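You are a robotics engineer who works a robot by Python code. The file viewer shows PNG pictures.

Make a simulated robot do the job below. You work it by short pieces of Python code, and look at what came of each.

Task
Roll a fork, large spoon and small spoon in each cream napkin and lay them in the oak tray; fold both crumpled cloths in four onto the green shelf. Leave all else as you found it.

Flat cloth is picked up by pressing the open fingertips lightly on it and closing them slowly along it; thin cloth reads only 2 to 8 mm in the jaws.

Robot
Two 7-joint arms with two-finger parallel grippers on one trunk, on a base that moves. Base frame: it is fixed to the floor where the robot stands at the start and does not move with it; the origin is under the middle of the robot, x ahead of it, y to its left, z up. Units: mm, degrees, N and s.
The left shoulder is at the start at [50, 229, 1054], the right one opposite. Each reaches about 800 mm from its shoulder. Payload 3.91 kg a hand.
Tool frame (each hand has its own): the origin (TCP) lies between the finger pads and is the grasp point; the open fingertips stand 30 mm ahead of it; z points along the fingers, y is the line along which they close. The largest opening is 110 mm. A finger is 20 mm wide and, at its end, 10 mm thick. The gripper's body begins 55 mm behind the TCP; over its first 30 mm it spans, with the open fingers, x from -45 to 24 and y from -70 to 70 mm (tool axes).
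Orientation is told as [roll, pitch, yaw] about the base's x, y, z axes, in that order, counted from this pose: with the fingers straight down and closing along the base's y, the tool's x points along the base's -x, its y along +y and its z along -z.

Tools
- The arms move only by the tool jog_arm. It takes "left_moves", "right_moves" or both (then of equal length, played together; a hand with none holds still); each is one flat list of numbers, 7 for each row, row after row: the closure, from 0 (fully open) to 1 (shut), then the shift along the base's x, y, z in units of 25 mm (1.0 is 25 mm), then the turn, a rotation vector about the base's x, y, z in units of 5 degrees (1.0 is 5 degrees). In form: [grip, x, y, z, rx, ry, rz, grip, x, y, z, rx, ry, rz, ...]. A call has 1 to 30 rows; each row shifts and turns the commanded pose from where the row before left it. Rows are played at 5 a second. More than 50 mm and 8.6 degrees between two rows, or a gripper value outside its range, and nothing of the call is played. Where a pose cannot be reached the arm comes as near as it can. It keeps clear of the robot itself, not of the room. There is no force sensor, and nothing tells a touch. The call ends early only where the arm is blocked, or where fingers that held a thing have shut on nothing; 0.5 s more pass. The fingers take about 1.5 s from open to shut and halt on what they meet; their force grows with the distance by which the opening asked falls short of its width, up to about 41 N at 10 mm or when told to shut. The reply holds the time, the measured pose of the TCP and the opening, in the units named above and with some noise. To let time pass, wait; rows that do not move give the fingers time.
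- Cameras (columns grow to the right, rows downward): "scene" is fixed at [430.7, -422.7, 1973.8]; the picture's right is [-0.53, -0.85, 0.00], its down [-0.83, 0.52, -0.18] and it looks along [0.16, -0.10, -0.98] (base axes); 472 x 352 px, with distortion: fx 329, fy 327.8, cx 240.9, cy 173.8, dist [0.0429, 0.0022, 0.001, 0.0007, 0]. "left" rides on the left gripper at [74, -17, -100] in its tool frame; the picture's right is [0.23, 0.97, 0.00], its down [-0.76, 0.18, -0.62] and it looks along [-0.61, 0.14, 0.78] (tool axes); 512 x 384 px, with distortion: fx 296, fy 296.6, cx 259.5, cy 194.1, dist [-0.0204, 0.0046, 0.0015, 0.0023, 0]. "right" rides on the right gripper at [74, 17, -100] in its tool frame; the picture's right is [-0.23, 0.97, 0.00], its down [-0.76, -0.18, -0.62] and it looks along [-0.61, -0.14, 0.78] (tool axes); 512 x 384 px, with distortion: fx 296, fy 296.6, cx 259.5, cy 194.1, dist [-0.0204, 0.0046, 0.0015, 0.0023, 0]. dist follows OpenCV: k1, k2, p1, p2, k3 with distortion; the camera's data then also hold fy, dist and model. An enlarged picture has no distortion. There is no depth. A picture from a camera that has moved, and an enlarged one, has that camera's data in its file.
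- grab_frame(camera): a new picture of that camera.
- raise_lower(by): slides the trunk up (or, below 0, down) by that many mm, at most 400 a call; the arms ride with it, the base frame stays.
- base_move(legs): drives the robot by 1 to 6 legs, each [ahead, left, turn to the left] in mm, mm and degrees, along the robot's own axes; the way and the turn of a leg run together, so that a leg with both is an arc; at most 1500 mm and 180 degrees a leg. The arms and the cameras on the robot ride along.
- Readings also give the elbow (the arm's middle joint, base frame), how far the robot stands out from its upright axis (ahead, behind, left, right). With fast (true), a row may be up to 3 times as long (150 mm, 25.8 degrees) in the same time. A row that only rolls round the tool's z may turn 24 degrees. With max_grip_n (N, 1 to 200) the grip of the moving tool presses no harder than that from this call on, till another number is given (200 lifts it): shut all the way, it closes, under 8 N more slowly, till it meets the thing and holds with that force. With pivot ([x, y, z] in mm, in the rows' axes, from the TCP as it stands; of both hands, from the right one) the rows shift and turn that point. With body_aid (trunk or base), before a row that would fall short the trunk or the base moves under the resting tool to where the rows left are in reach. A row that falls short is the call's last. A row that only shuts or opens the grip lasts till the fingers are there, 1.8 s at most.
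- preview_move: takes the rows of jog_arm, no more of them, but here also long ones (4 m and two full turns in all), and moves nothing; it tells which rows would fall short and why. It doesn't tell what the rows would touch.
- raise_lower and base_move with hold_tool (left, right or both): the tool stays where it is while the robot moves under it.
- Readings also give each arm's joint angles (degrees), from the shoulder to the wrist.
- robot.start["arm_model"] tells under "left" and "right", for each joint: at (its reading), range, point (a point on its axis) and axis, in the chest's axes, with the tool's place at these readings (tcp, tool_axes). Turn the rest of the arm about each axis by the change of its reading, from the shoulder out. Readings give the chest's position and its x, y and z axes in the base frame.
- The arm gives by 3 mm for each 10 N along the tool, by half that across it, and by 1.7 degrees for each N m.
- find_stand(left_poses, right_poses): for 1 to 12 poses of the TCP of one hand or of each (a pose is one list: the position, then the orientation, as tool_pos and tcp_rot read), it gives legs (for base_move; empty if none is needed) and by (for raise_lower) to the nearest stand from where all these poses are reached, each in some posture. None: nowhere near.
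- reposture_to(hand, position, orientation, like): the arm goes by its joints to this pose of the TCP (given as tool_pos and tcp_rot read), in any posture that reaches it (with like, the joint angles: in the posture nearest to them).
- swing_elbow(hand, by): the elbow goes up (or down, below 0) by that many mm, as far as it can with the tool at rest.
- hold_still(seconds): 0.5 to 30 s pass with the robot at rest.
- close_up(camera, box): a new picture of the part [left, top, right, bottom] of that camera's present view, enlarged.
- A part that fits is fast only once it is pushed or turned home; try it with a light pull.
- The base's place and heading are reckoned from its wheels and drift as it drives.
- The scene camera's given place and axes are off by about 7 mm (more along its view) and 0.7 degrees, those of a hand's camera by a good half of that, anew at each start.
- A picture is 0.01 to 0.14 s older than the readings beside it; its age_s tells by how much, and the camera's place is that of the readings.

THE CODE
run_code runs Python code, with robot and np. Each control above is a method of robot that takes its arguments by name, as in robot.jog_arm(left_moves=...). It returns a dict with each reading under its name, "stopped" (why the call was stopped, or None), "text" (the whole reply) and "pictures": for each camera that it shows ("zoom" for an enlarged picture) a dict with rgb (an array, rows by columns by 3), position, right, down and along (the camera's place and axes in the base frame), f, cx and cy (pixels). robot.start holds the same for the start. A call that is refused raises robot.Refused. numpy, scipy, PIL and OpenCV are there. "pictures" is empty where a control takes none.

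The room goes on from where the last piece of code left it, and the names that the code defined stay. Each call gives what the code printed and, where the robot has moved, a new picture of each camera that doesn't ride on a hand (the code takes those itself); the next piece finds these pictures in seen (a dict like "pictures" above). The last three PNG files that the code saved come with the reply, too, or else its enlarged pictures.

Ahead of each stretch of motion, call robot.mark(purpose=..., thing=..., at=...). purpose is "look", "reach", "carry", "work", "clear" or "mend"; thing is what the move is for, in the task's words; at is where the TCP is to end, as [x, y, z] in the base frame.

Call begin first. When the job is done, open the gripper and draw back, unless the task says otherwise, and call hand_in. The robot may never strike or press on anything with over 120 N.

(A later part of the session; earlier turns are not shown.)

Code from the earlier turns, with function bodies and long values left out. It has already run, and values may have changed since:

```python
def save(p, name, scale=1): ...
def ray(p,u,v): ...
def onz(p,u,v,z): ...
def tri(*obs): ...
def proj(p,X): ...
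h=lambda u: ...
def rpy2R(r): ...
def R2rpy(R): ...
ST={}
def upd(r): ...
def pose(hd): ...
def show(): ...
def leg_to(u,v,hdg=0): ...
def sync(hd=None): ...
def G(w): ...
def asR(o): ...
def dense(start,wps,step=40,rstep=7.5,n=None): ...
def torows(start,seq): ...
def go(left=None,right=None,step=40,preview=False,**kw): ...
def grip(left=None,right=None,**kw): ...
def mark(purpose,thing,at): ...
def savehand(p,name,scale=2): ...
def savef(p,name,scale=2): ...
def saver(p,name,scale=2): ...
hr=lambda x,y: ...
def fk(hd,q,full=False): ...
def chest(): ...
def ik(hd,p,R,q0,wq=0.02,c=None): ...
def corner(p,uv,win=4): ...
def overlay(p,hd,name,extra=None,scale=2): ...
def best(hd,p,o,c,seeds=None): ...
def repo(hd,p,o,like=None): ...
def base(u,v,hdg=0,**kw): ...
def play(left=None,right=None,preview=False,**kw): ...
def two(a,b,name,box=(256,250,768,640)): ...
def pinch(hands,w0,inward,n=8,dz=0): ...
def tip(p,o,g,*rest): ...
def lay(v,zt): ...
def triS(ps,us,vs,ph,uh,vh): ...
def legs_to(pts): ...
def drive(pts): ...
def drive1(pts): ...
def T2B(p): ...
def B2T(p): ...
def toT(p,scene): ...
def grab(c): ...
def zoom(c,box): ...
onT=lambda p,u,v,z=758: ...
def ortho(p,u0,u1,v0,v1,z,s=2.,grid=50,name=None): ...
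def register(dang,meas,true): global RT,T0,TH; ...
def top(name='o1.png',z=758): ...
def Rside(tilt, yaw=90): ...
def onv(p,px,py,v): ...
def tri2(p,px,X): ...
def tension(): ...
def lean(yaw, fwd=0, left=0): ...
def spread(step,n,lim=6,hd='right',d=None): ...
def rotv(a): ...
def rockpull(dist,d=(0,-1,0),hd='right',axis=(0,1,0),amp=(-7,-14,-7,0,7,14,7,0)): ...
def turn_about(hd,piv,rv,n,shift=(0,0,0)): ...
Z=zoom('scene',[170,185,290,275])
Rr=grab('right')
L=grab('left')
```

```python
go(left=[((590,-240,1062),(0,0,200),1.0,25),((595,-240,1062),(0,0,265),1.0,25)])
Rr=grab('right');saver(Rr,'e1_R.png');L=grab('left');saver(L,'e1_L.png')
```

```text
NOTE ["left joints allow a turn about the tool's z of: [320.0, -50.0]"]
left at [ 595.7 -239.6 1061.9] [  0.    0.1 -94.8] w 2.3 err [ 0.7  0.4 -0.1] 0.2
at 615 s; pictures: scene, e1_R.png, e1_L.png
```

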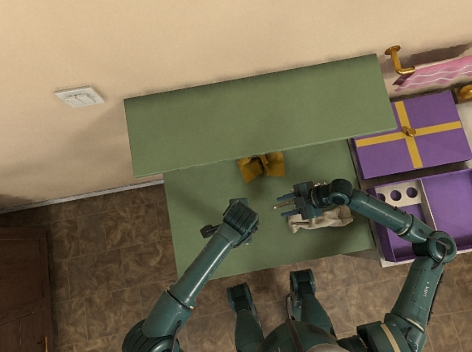

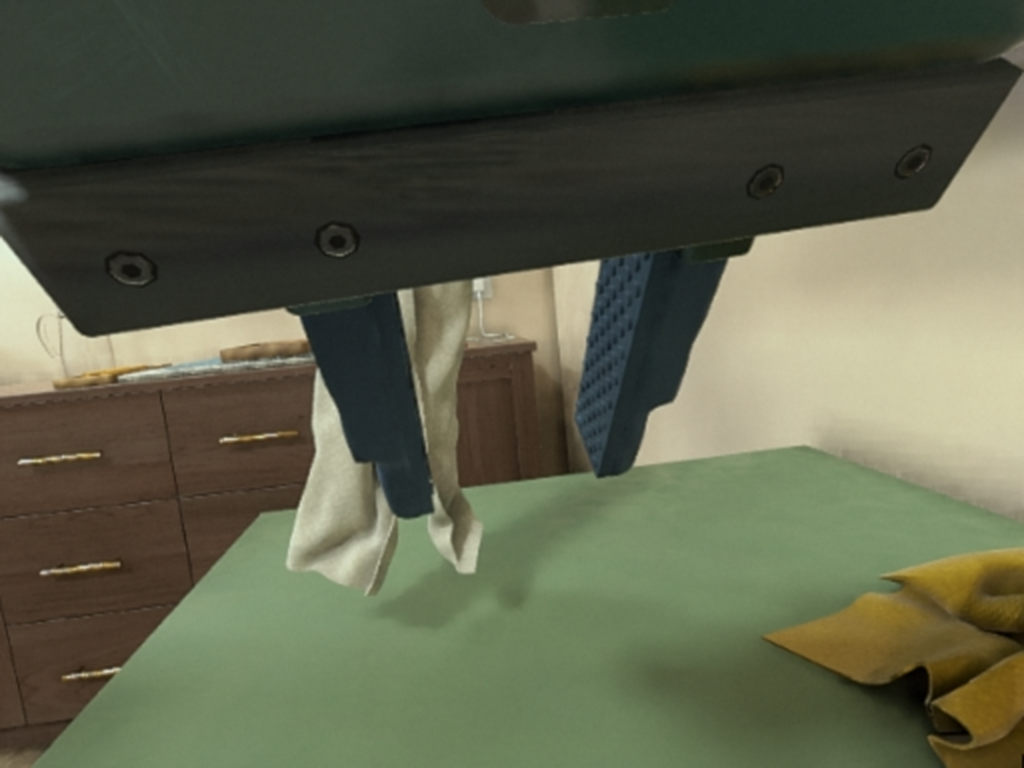

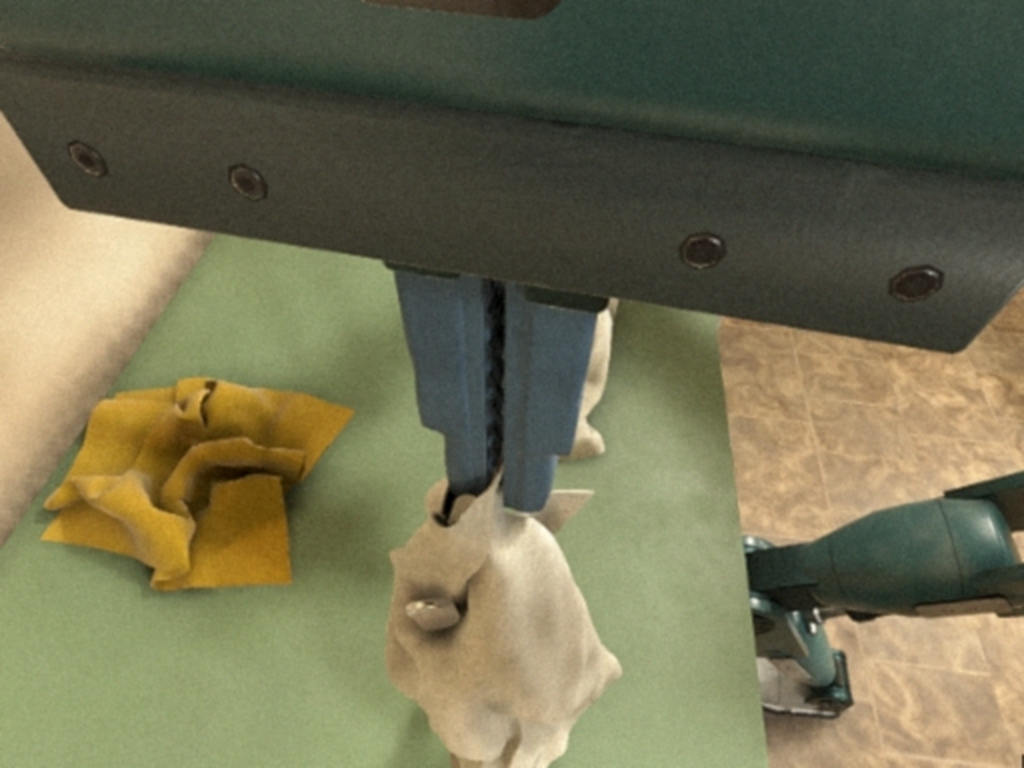

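```python
o=(0,0,265)
mark('mend','fork',(600,-60,805))
go(left=[((600,-270,1050),o,1.0,25),((600,-262,1005),o,1.0,20),((600,-160,935),o,1.0,25),((600,-90,850),o,1.0,25),((600,-62,805),o,1.0,15)],
   right=[((625,-420,905),lean(95,0,35),G(40),25),((605,-330,880),lean(90,0,5),G(30),25)])
Rr=grab('right');saver(Rr,'e2_R.png');L=grab('left');saver(L,'e2_L.png')
Z=zoom('scene',[185,195,275,260]); ortho(Z,510,690,-330,-20,772,3.3,grid=20,name='e2_top.png')
```

```text
NOTE ["left joints allow a turn about the tool's z of: [300.0, -40.0]", "right joints allow a turn about the tool's z of: [190.0, -150.0]"]
left at [600.5 -61.5 805.8] [ -0.2   0.1 -95.1] w 2.3 err [0.5 0.5 0.8] 0.2
right at [ 605.1 -331.4  879.4] [ 0.2 -5.  89.7] w 31.4 err [ 0.1 -1.4 -0.6] 0.3
at 619 s; pictures: scene, e2_R.png, e2_L.png, e2_top.png
```

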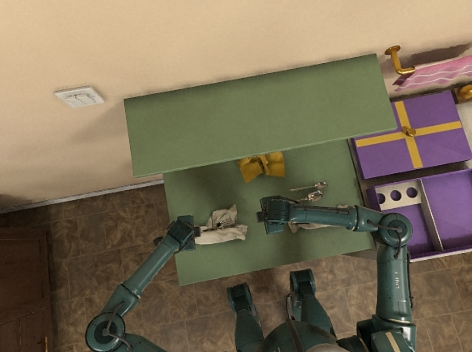

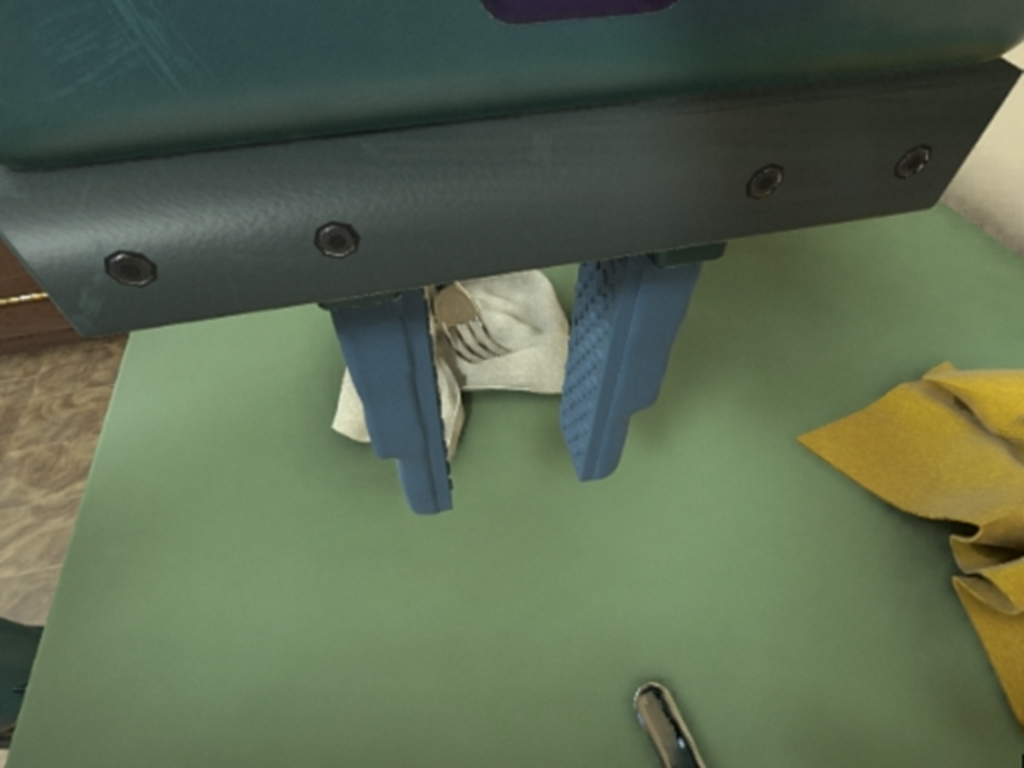

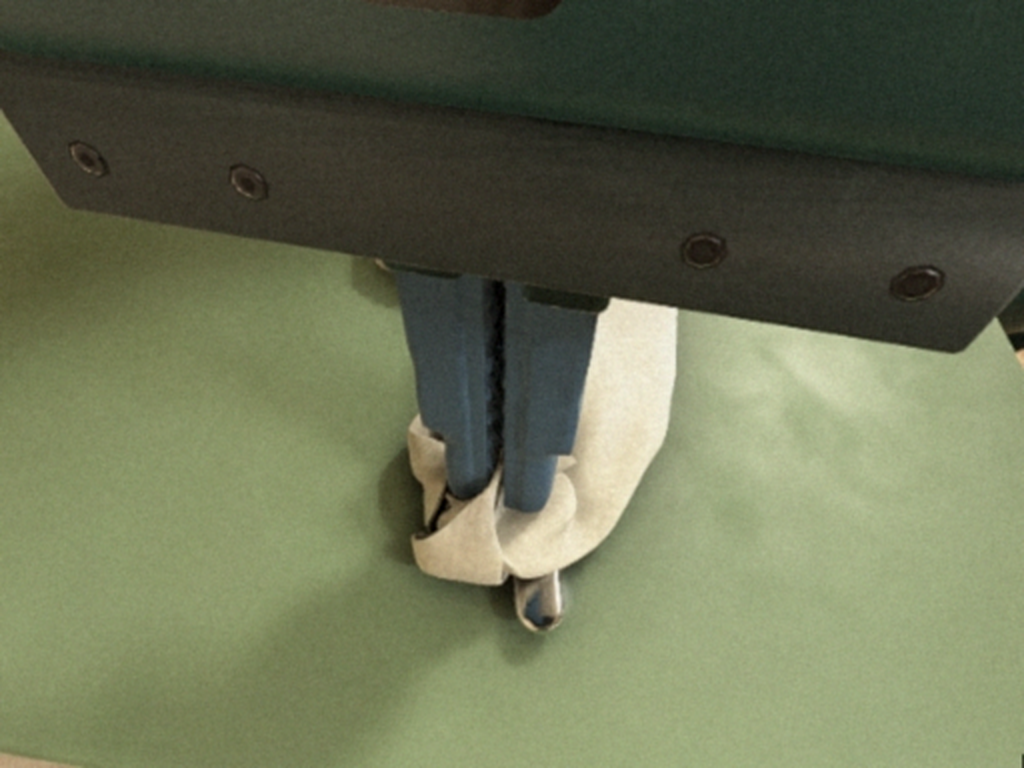

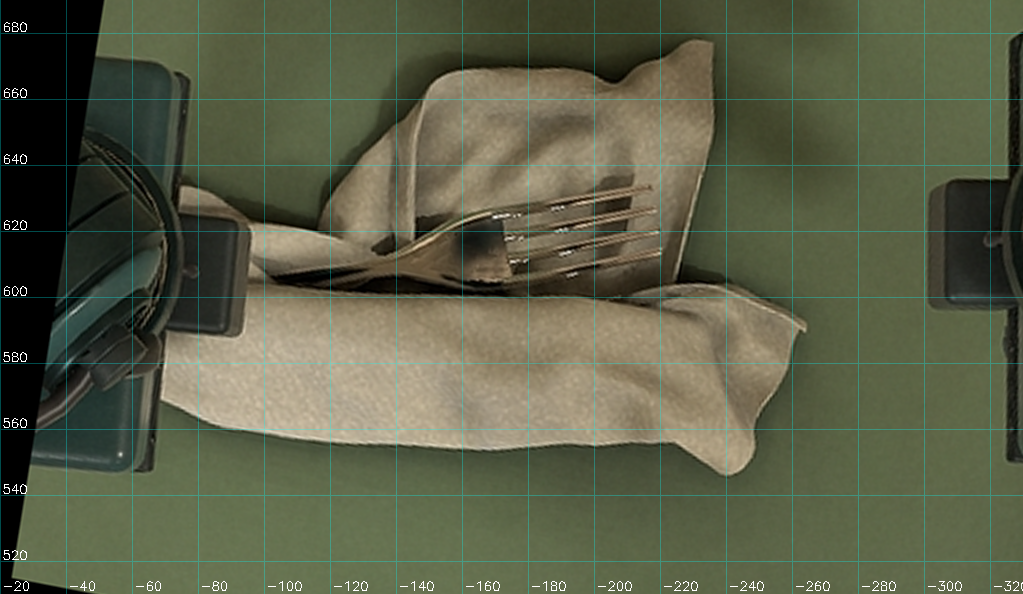

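```python
o=(0,0,98)
mark('mend','fork',(622,-215,835))
go(right=[((622,-222,838),o,G(30),25)])
zr=zoom('right',[170,80,350,215]); saver(zr,'e3_z.png',2)
```

```text
NOTE ["right joints allow a turn about the tool's z of: [200.0, -140.0]"]
right at [ 622.2 -222.8  837.4] [ 0.3  0.  98. ] w 31.4 err [ 0.2 -0.8 -0.6] 0.3
at 620 s; pictures: scene, e3_z.png
```

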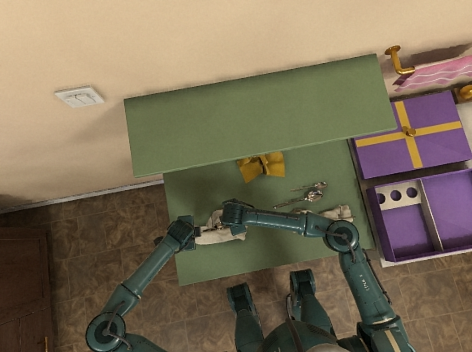

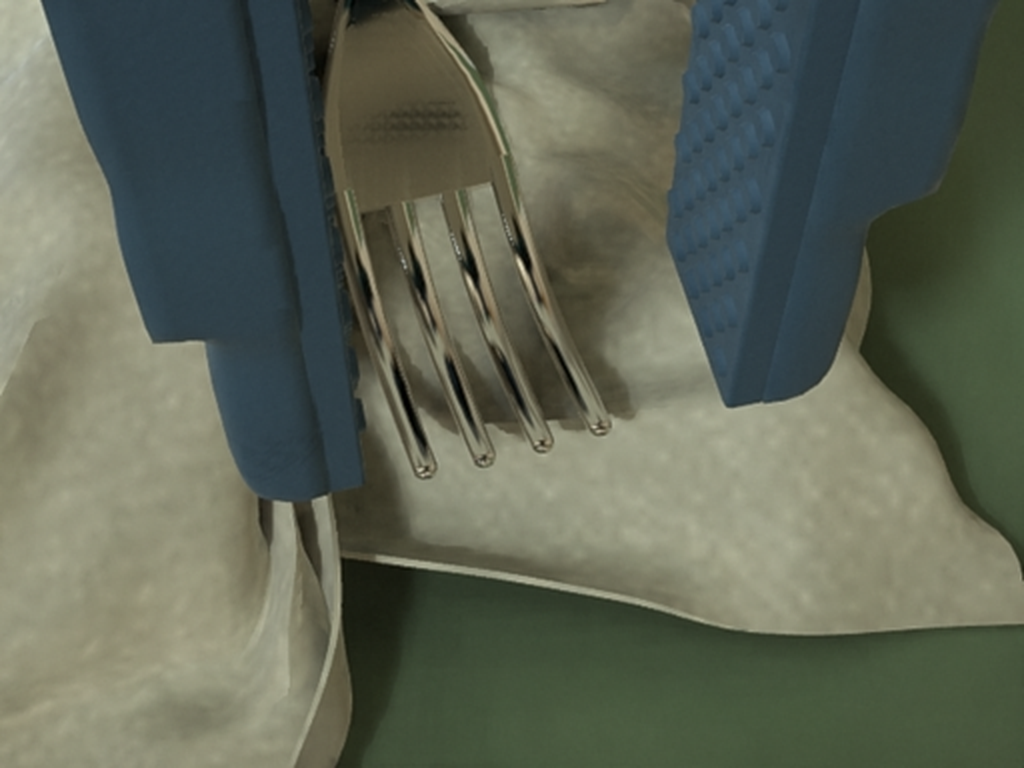

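```python
print('t near',tri2(zr,hr(427,470),(613,-220,772)))
print('t far',tri2(zr,hr(600,428),(633,-217,772)))
print('root near',tri2(zr,hr(355,212),(605,-174,772)))
print('root far',tri2(zr,hr(505,182),(624,-172,772)))
print('cloth edge',tri2(zr,hr(345,555),(605,-225,772)))
```

```text
t near (array([ 613.6, -220. ,  781.3]), np.float64(1.0))
t far (array([ 631.8, -217.1,  781.7]), np.float64(0.6))
root near (array([ 606.3, -173.4,  762.2]), np.float64(1.0))
root far (array([ 625.8, -171.6,  763.8]), np.float64(1.4))
cloth edge (array([ 604.5, -225.1,  773.9]), np.float64(0.4))
at 620 s; pictures: none, as the robot has not moved
```

```python
o=(0,0,99)
mark('mend','fork',(621,-204,796))
go(right=[((621,-205,815),o,G(29),12),((620.7,-204,796),o,G(29),8)])
grip(right=1.0,max_grip_n=10)
zr=zoom('right',[170,80,350,215]); saver(zr,'e4_z.png',2)
if ST['right_gripper_width']>15:
    go(right=[((622,-208,806),o,1.0,6),((624,-216,815),o,1.0,6)],max_grip_n=30); print(tension())
    spread(15,5,8,d=(0.15,-1,0.1))
Rr=grab('right');saver(Rr,'e4_R.png')
Z=zoom('scene',[180,190,300,265]);save(Z,'e4_Z.png',2)
```

```text
NOTE ["right joints allow a turn about the tool's z of: [200.0, -140.0]"]
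right at [ 621.7 -204.9  795.1] [ 0.4 -0.1 99. ] w 28.4 err [ 1.  -0.9 -0.9] 0.4
NOTE ["right joints allow a turn about the tool's z of: [200.0, -140.0]"]
right at [ 621.5 -204.9  795.1] [ 0.4 -0.1 99.1] w 23.8 err [ 0.8 -0.9 -0.9] 0.4
NOTE ["right joints allow a turn about the tool's z of: [200.0, -140.0]"]
right at [ 624.1 -216.8  814.3] [ 0.2  0.2 98.9] w 23.4 err [ 0.1 -0.8 -0.7] 0.3
-0.8945630610400978
sep 172.0 tension mm -0.5 w 2.3 23.1
sep 188.0 tension mm -1.9 w 2.3 23.1
sep 198.0 tension mm 3.0 w 2.3 23.1
sep 218.0 tension mm -1.8 w 2.3 23.1
sep 231.0 tension mm 0.2 w 2.3 23.1
at 629 s; pictures: scene, e4_z.png, e4_R.png, e4_Z.png
```

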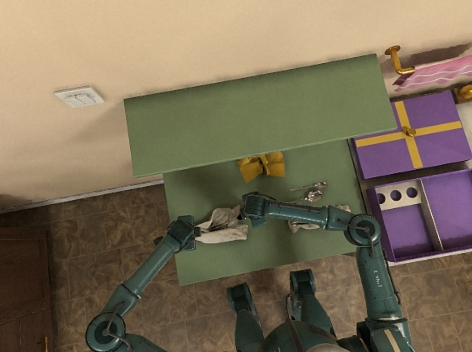

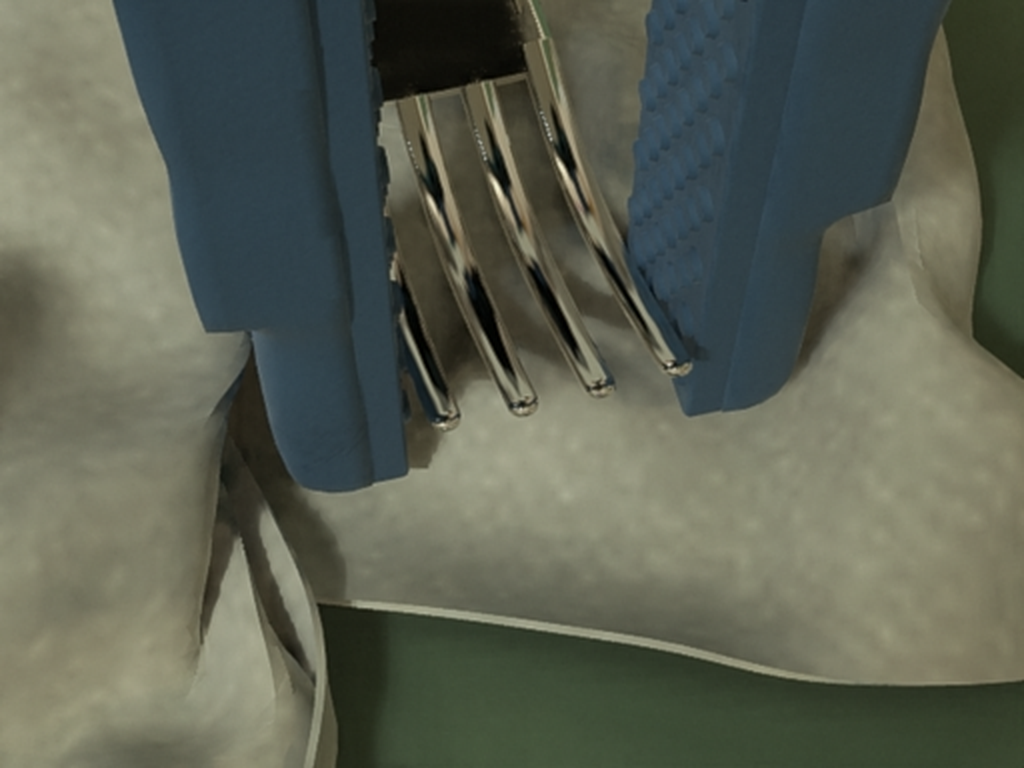

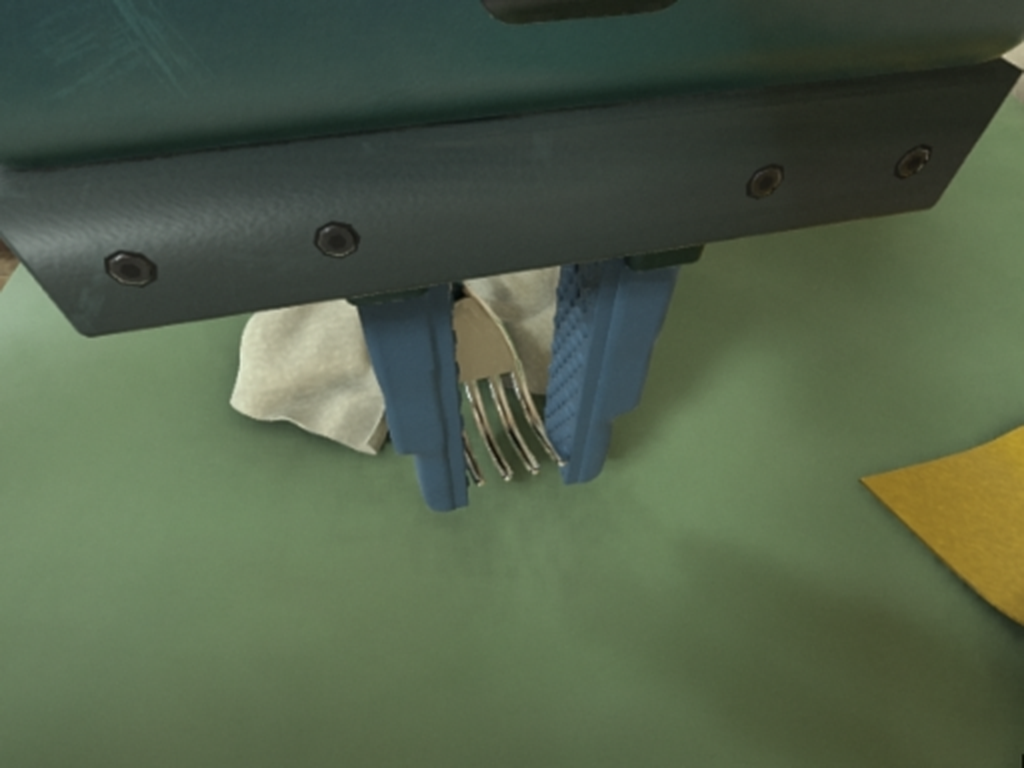

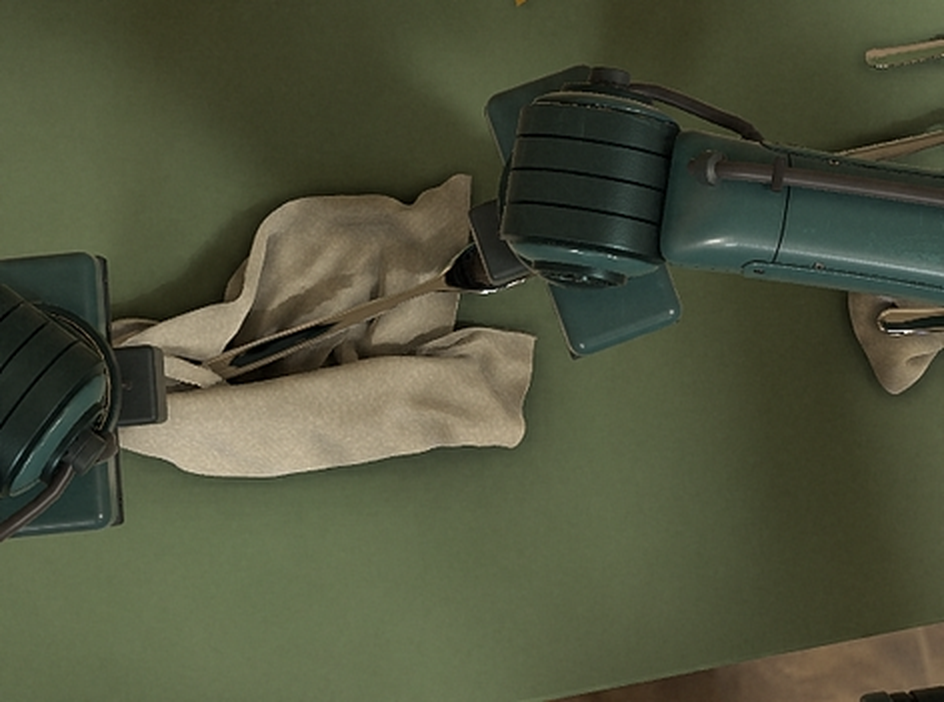

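```python
spread(25,2,8,d=(0.15,-1,0.3))
Z=zoom('scene',[180,190,300,265]);save(Z,'e5_Z.png',2)
```

```text
sep 257.0 tension mm -1.3 w 2.3 23.1
sep 281.0 tension mm -1.2 w 2.3 23.1
at 631 s; pictures: scene, e5_Z.png
```

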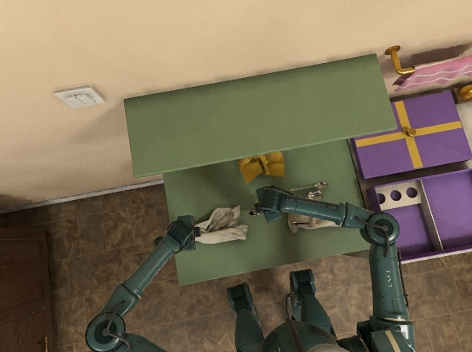

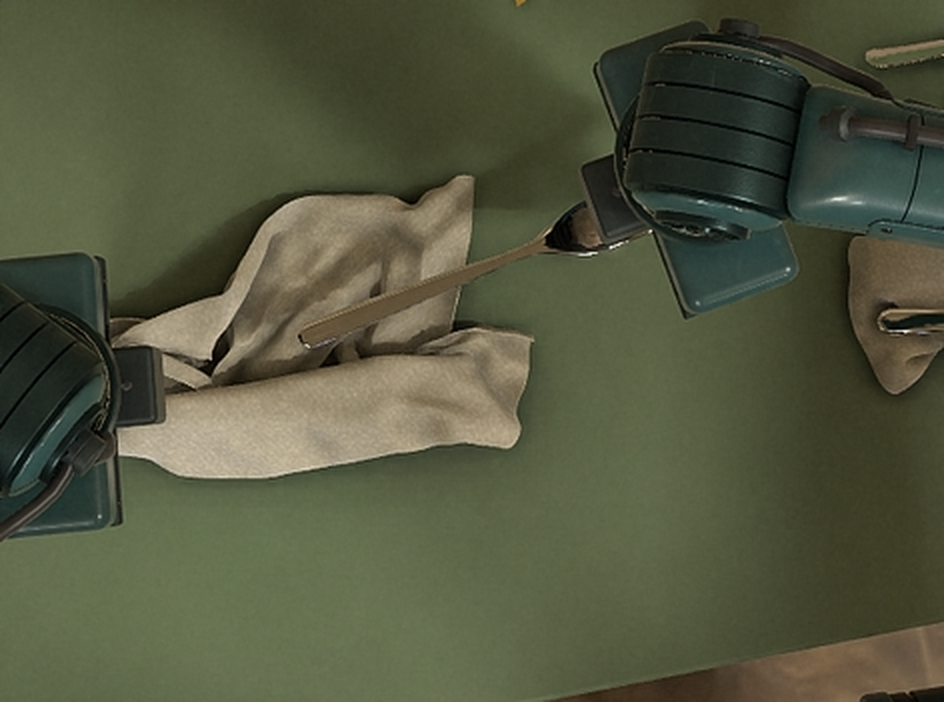

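```python
mark('mend','fork',(488,-560,794))
go(right=[((600,-420,865),(0,0,95),1.0,30),((495,-550,840),(0,0,90),1.0,30),((488,-560,812),(0,0,90),1.0,15),((488,-560,795),(0,0,90),1.0,8)],
   left=[((600,-110,920),(0,0,225),1.0,30),((600,-170,1040),(0,0,160),1.0,30)])
go(right=[((488,-560,795),(0,0,90),G(36),1),((490,-555,840),(0,0,90),G(40),20),((600,-430,900),lean(92,0,40),G(40),40)],
   left=[((590,-175,1120),(0,0,80),1.0,30),((590,-175,1160),(0,0,5),1.0,30)])
Rr=grab('right');saver(Rr,'e6_R.png');L=grab('left');saver(L,'e6_L.png')
Z=top('e6_top.png')
```

```text
NOTE ["left joints allow a turn about the tool's z of: [210.0, -160.0]", "right joints allow a turn about the tool's z of: [190.0, -150.0]"]
left at [ 600.5 -170.3 1040.7] [  0.    0.  160.1] w 2.3 err [ 0.5 -0.3  0.7] 0.1
right at [ 488.  -561.4  795. ] [ 0.1 -0.5 90.1] w 23.1 err [-0.  -1.4  0. ] 0.5
NOTE ["left joints allow a turn about the tool's z of: [50.0, -320.0]", "right joints allow a turn about the tool's z of: [250.0, -130.0]"]
left at [ 590.8 -175.1 1160.6] [-0.2  0.1  5.2] w 2.3 err [ 0.8 -0.1  0.6] 0.3
right at [ 600.7 -431.3  899.5] [ -1.2 -40.1  92.5] w 39.3 err [ 0.7 -1.3 -0.5] 0.4
at 640 s; pictures: scene, e6_R.png, e6_L.png, e6_top.png
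```

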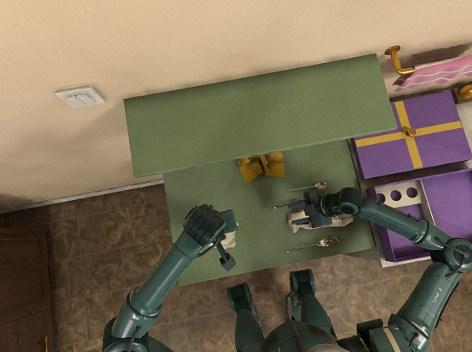

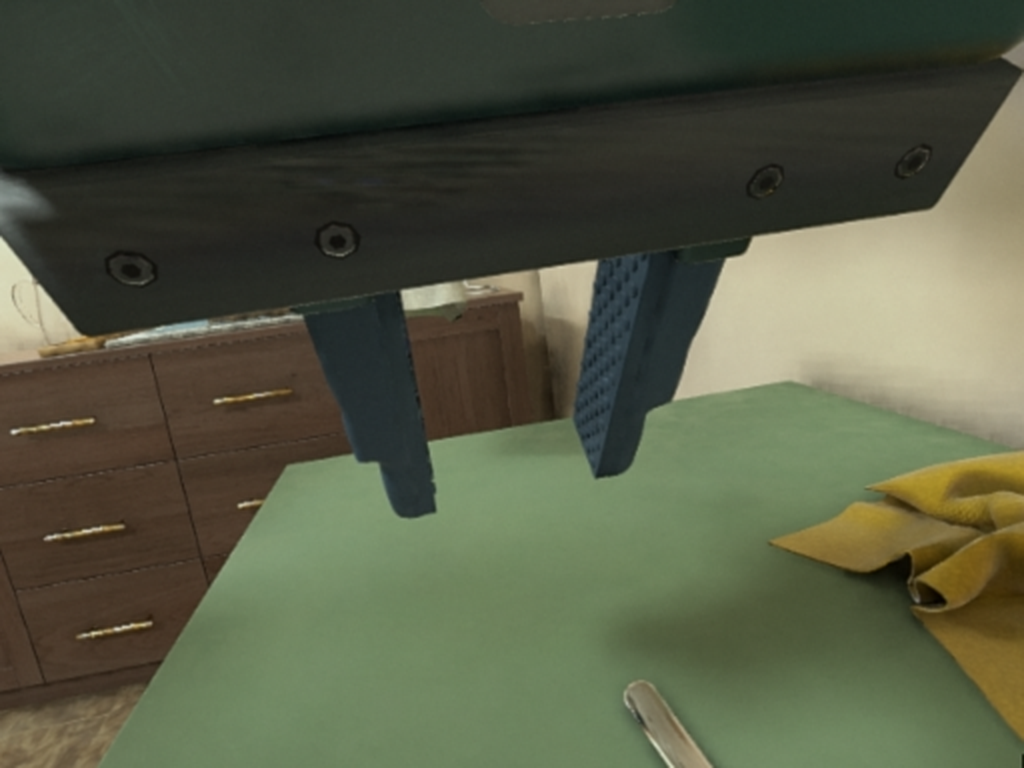

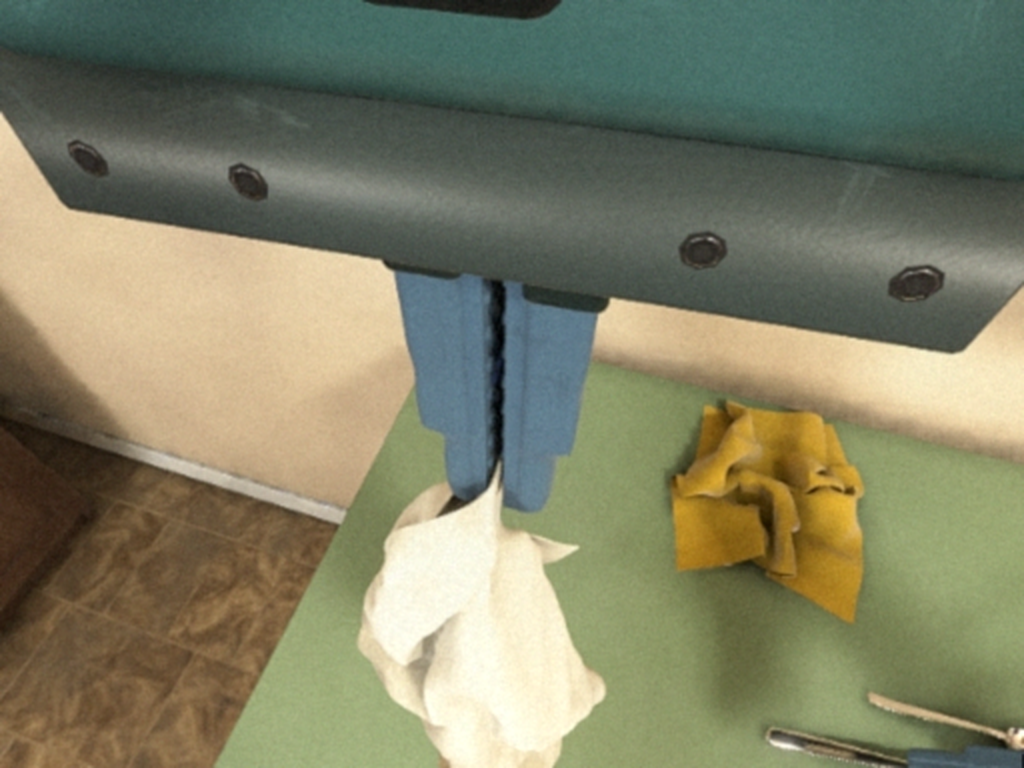

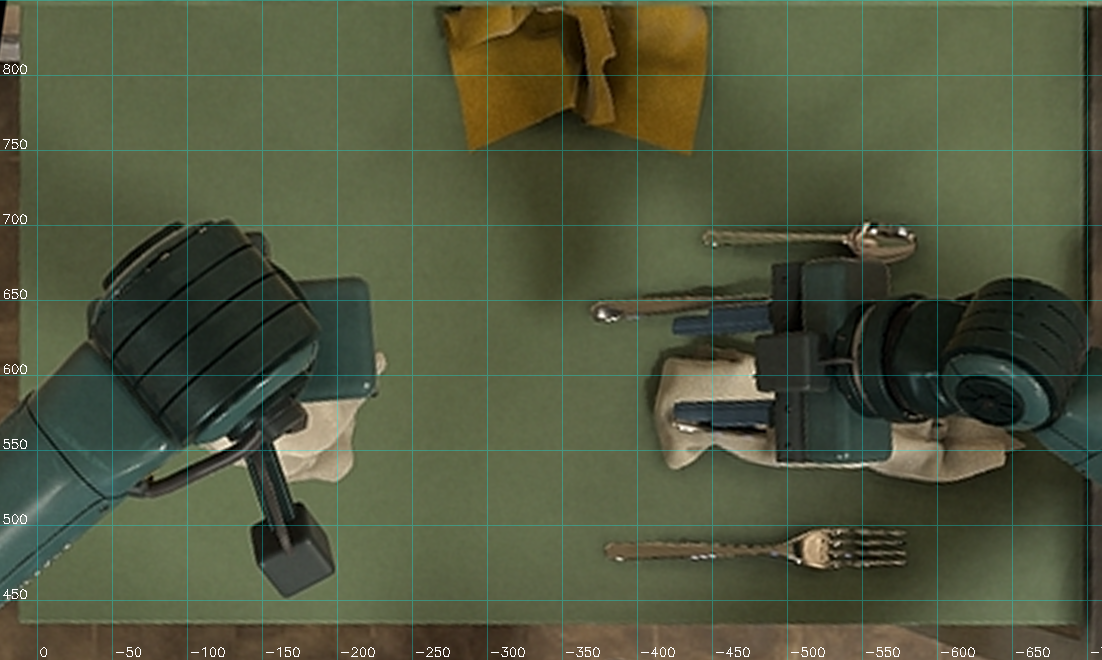

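```python
o=(0,0,0)
mark('mend','cream napkin',(600,-55,805))
go(left=[((595,-265,1060),o,1.0,35),((597,-262,1005),o,1.0,20),((600,-160,935),o,1.0,25),((600,-85,850),o,1.0,25),((600,-55,805),o,1.0,15)],
   right=[((600,-430,905),lean(70,0,25),G(40),25),((560,-340,890),lean(30,0,5),G(40),25)])
Rr=grab('right');saver(Rr,'e7_R.png');L=grab('left');saver(L,'e7_L.png')
Z=zoom('scene',[185,195,275,260]); ortho(Z,510,690,-330,-20,772,3.3,grid=20,name='e7_top.png')
```

```text
NOTE ["left joints allow a turn about the tool's z of: [30.0, -310.0]", "right joints allow a turn about the tool's z of: [150.0, -220.0]"]
left at [599.7 -54.7 805.7] [ 0.1  0.2 -0.1] w 2.3 err [-0.3  0.3  0.7] 0.2
right at [ 560.2 -342.2  889.8] [ 4.5 -2.6 29.7] w 39.3 err [ 0.2 -2.2 -0.2] 0.3
at 645 s; pictures: scene, e7_R.png, e7_L.png, e7_top.png
```

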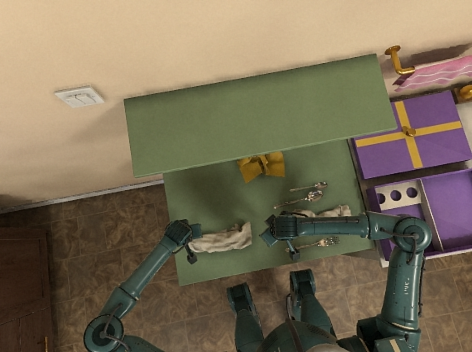

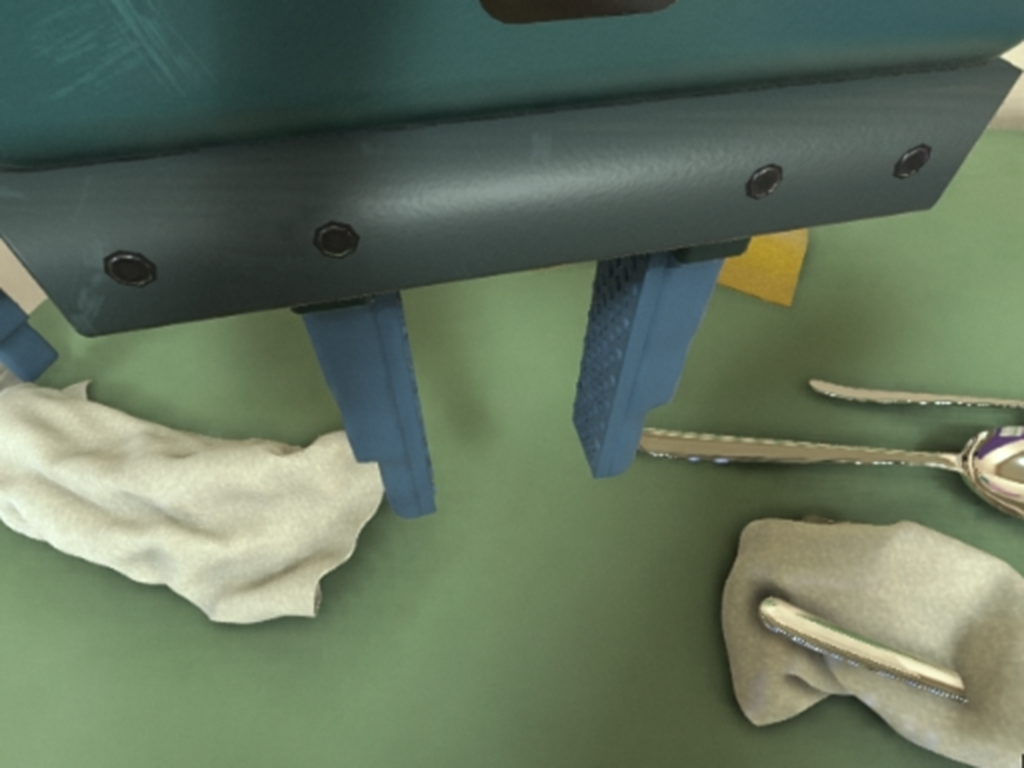

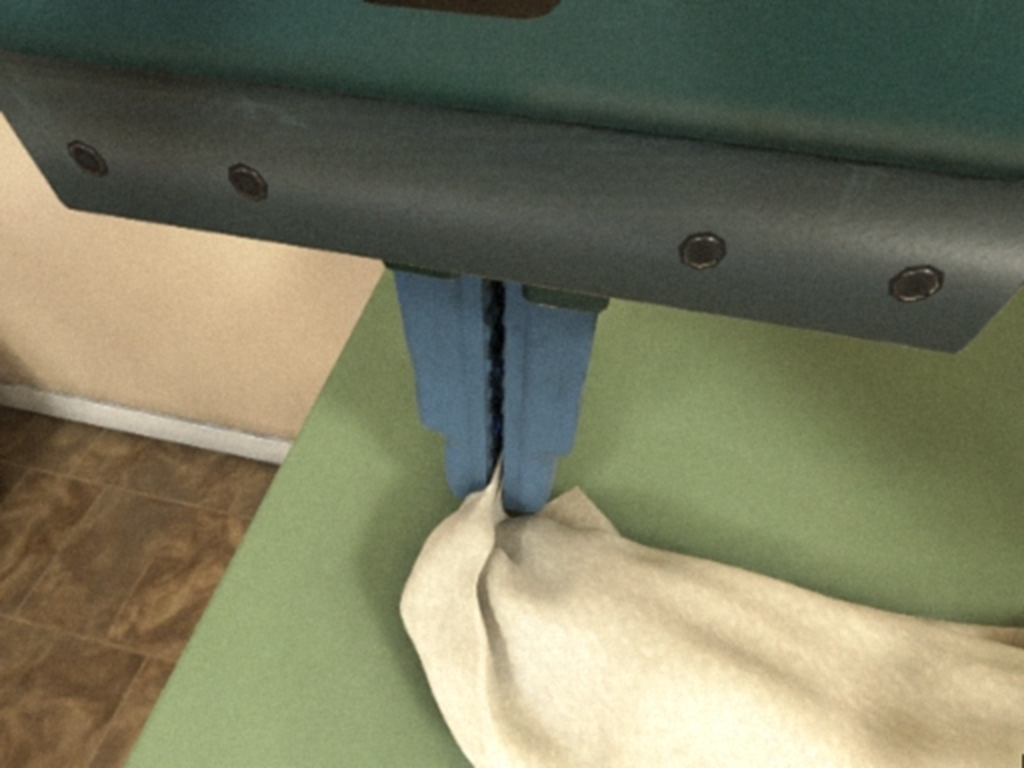

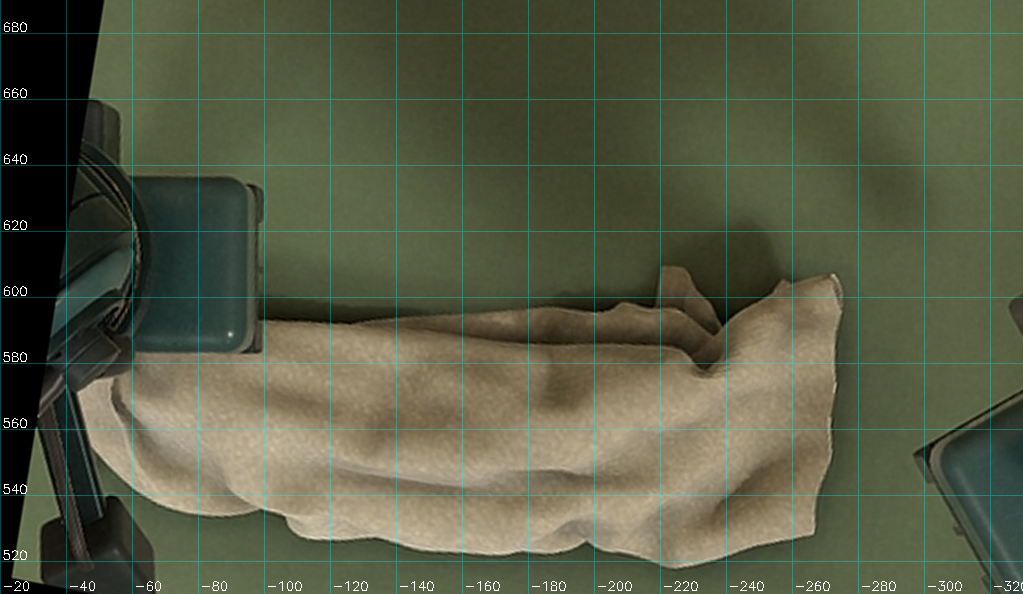

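```python
mark('mend','cream napkin',(605,-290,845))
go(right=[((612,-300,845),(0,0,100),G(36),25)])
Rr=grab('right');saver(Rr,'e8_R.png')
zr=zoom('right',[170,80,370,230]); saver(zr,'e8_z.png',2)
```

```text
NOTE ["right joints allow a turn about the tool's z of: [200.0, -140.0]"]
right at [ 612.4 -301.4  844.8] [  0.2   0.  100.1] w 36.3 err [ 0.4 -1.4 -0.2] 0.2
at 648 s; pictures: scene, e8_R.png, e8_z.png
```

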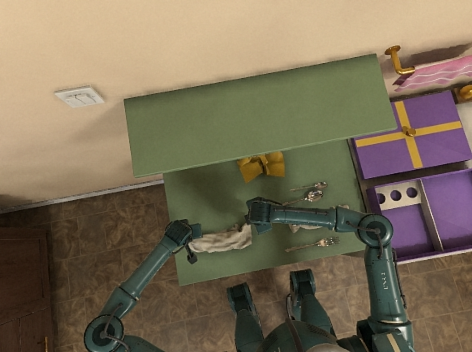

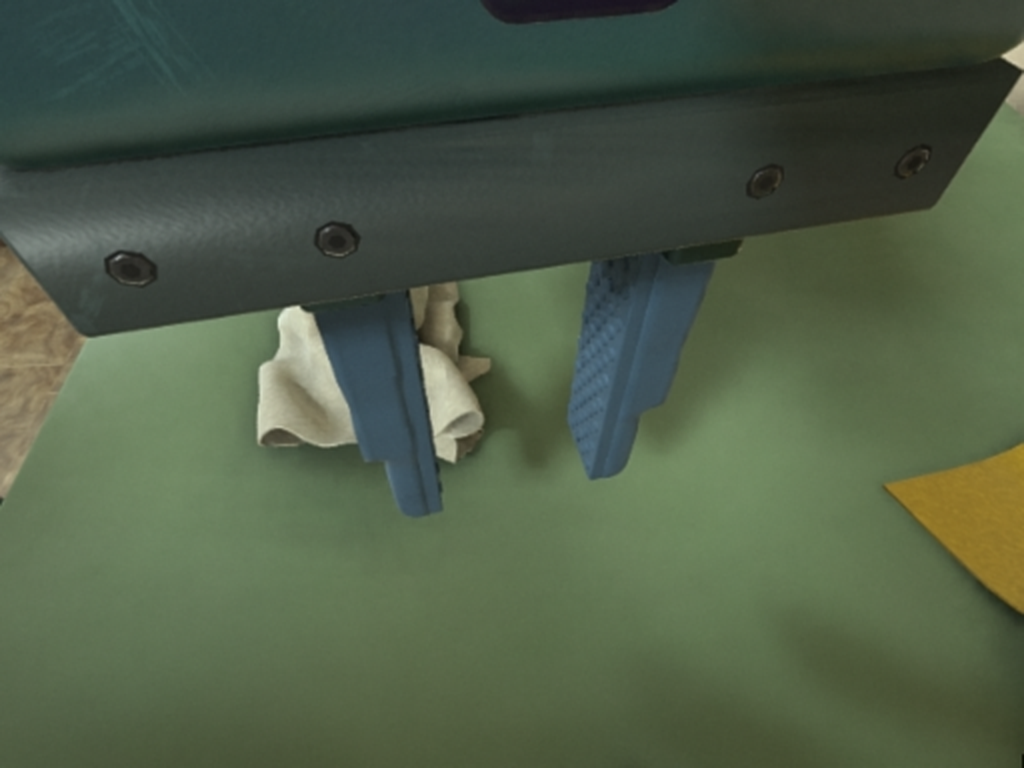

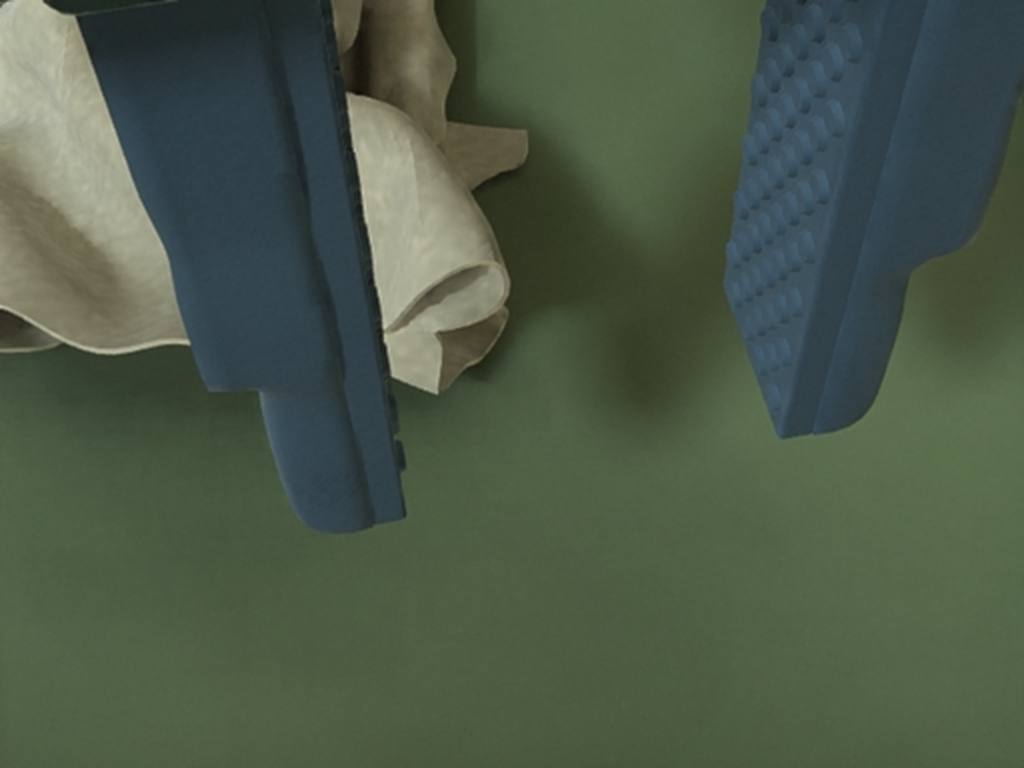

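```python
print(onT(zr,*hr(438,392),761),onT(zr,*hr(527,135),761))
o=(0,0,100)
mark('mend','cream napkin',(598,-268,790))
go(right=[((598,-272,815),o,G(36),15),((597,-268,790),o,G(36),10)])
pinch(['right'],36,{})
go(left=[((600,-50,850),(0,0,0),1.0,15)],right=[((600,-280,850),o,1.0,15)],max_grip_n=40)
print(tension())
spread(14,8,9)
Rr=grab('right');saver(Rr,'e9_R.png');L=grab('left');saver(L,'e9_L.png')
Z=zoom('scene',[170,185,300,280]);save(Z,'e9_Z.png',2)
```

```text
[ 596.4 -267.7  761. ] [ 610.7 -221.1  761. ]
NOTE ["right joints allow a turn about the tool's z of: [190.0, -150.0]"]
right at [ 596.9 -268.8  792.2] [  0.2  -0.2 100. ] w 36.3 err [-0.1 -0.8  2.2] 0.3
NOTE ["right joints allow a turn about the tool's z of: [190.0, -150.0]"]
right at [ 596.8 -268.7  792.2] [  0.3  -0.2 100.2] w 2.6 err [-0.2 -0.7  2.2] 0.4
NOTE ["left joints allow a turn about the tool's z of: [30.0, -310.0]", "right joints allow a turn about the tool's z of: [200.0, -140.0]"]
left at [600.1 -50.  850.9] [ 0.   0.1 -0.2] w 2.3 err [ 0.1 -0.   0.9] 0.2
right at [ 599.7 -281.8  850.6] [  0.3  -0.2 100.2] w 2.3 err [-0.3 -1.8  0.6] 0.4
-1.781105256119453
sep 245.0 tension mm -0.6 w 2.3 2.3
sep 254.0 tension mm 3.8 w 2.3 2.3
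sep 262.0 tension mm 10.0 w 2.3 2.3
at 657 s; pictures: scene, e9_R.png, e9_L.png, e9_Z.png
```

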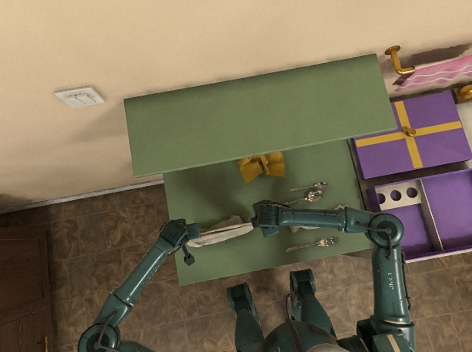

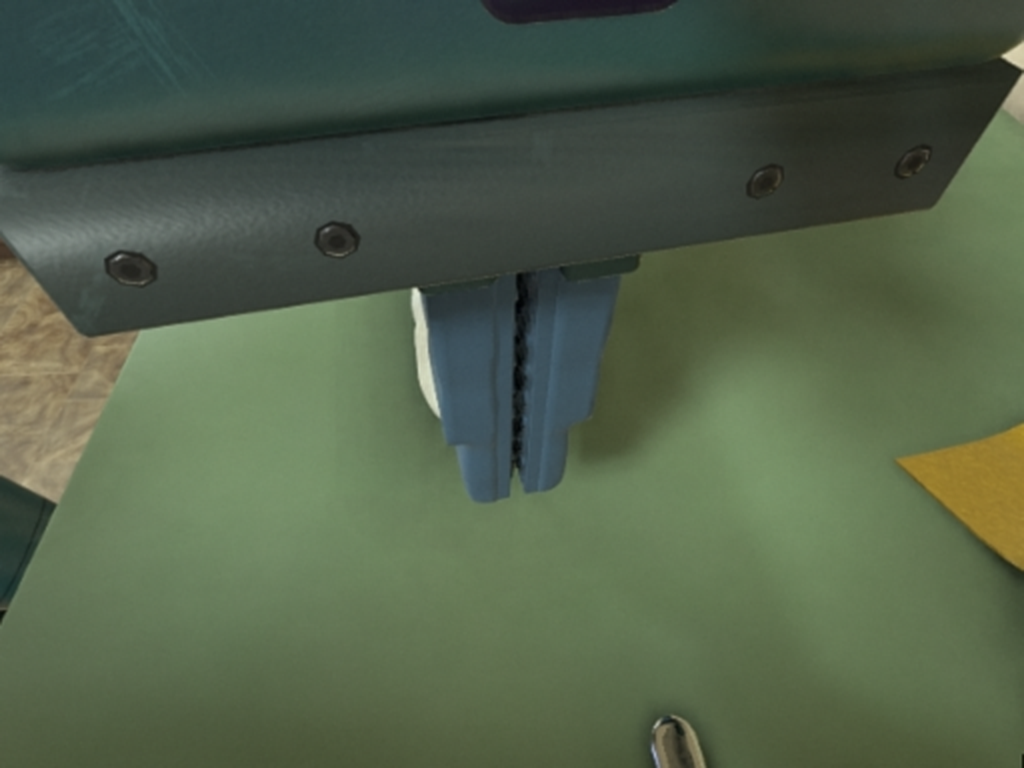

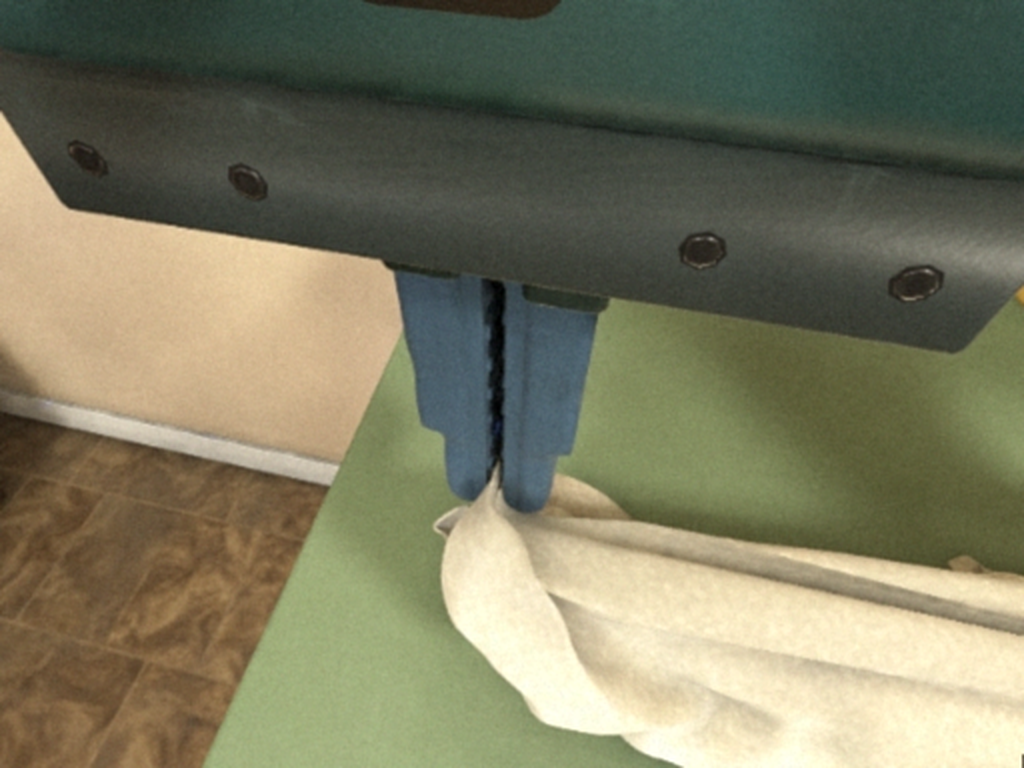

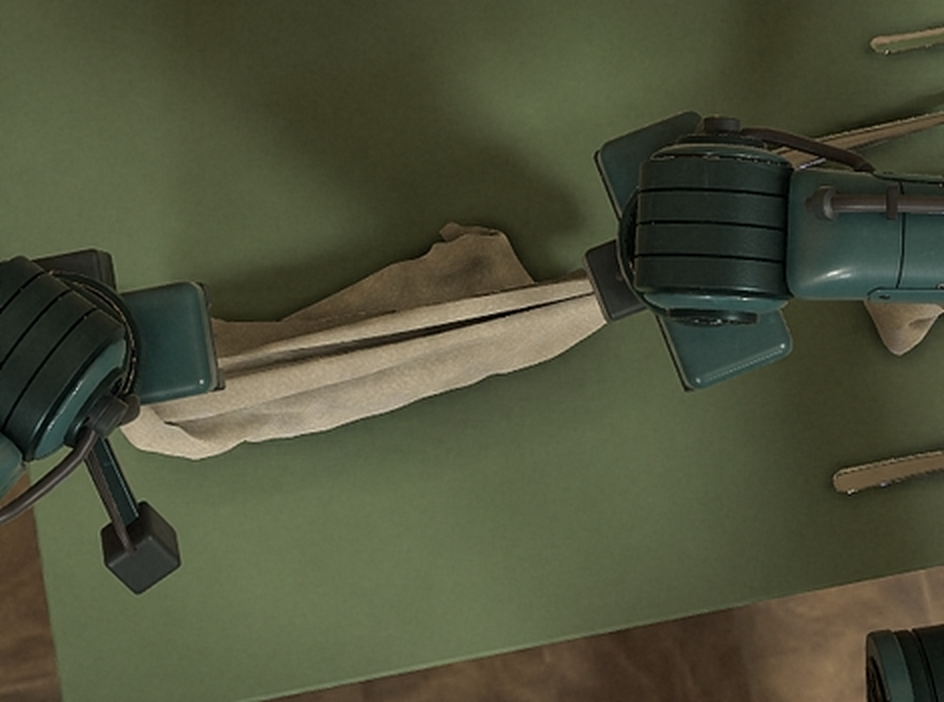

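```python
o=(0,0,100)
mark('mend','cream napkin',(600,-230,1060))
go(right=[((600,-295,850),o,1.0,10)])
go(left=[((600,-50,850),(0,0,0),G(30),1),((590,-20,880),(0,0,0),G(36),25),((540,0,930),(0,0,0),G(36),25)],
   right=[((600,-294,851),o,1.0,0.5),((600,-250,950),o,1.0,30),((600,-220,1070),o,1.0,30)])
Rr=grab('right');saver(Rr,'f1_R.png');L=grab('left');saver(L,'f1_L.png')
Z=zoom('scene',[170,185,300,280]);save(Z,'f1_Z.png',2)
```

```text
NOTE ["right joints allow a turn about the tool's z of: [200.0, -140.0]"]
right at [ 599.5 -295.5  849.6] [  0.4  -0.1 100.2] w 2.3 err [-0.5 -0.5 -0.4] 0.5
NOTE ["left joints allow a turn about the tool's z of: [30.0, -310.0]", "right joints allow a turn about the tool's z of: [220.0, -140.0]"]
left at [540.    0.1 930.6] [-0.1  0.   0. ] w 36.3 err [-0.   0.1  0.6] 0.1
right at [ 599.2 -220.4 1069.9] [  0.    0.  100.1] w 2.3 err [-0.8 -0.4 -0.1] 0.1
at 664 s; pictures: scene, f1_R.png, f1_L.png, f1_Z.png
```

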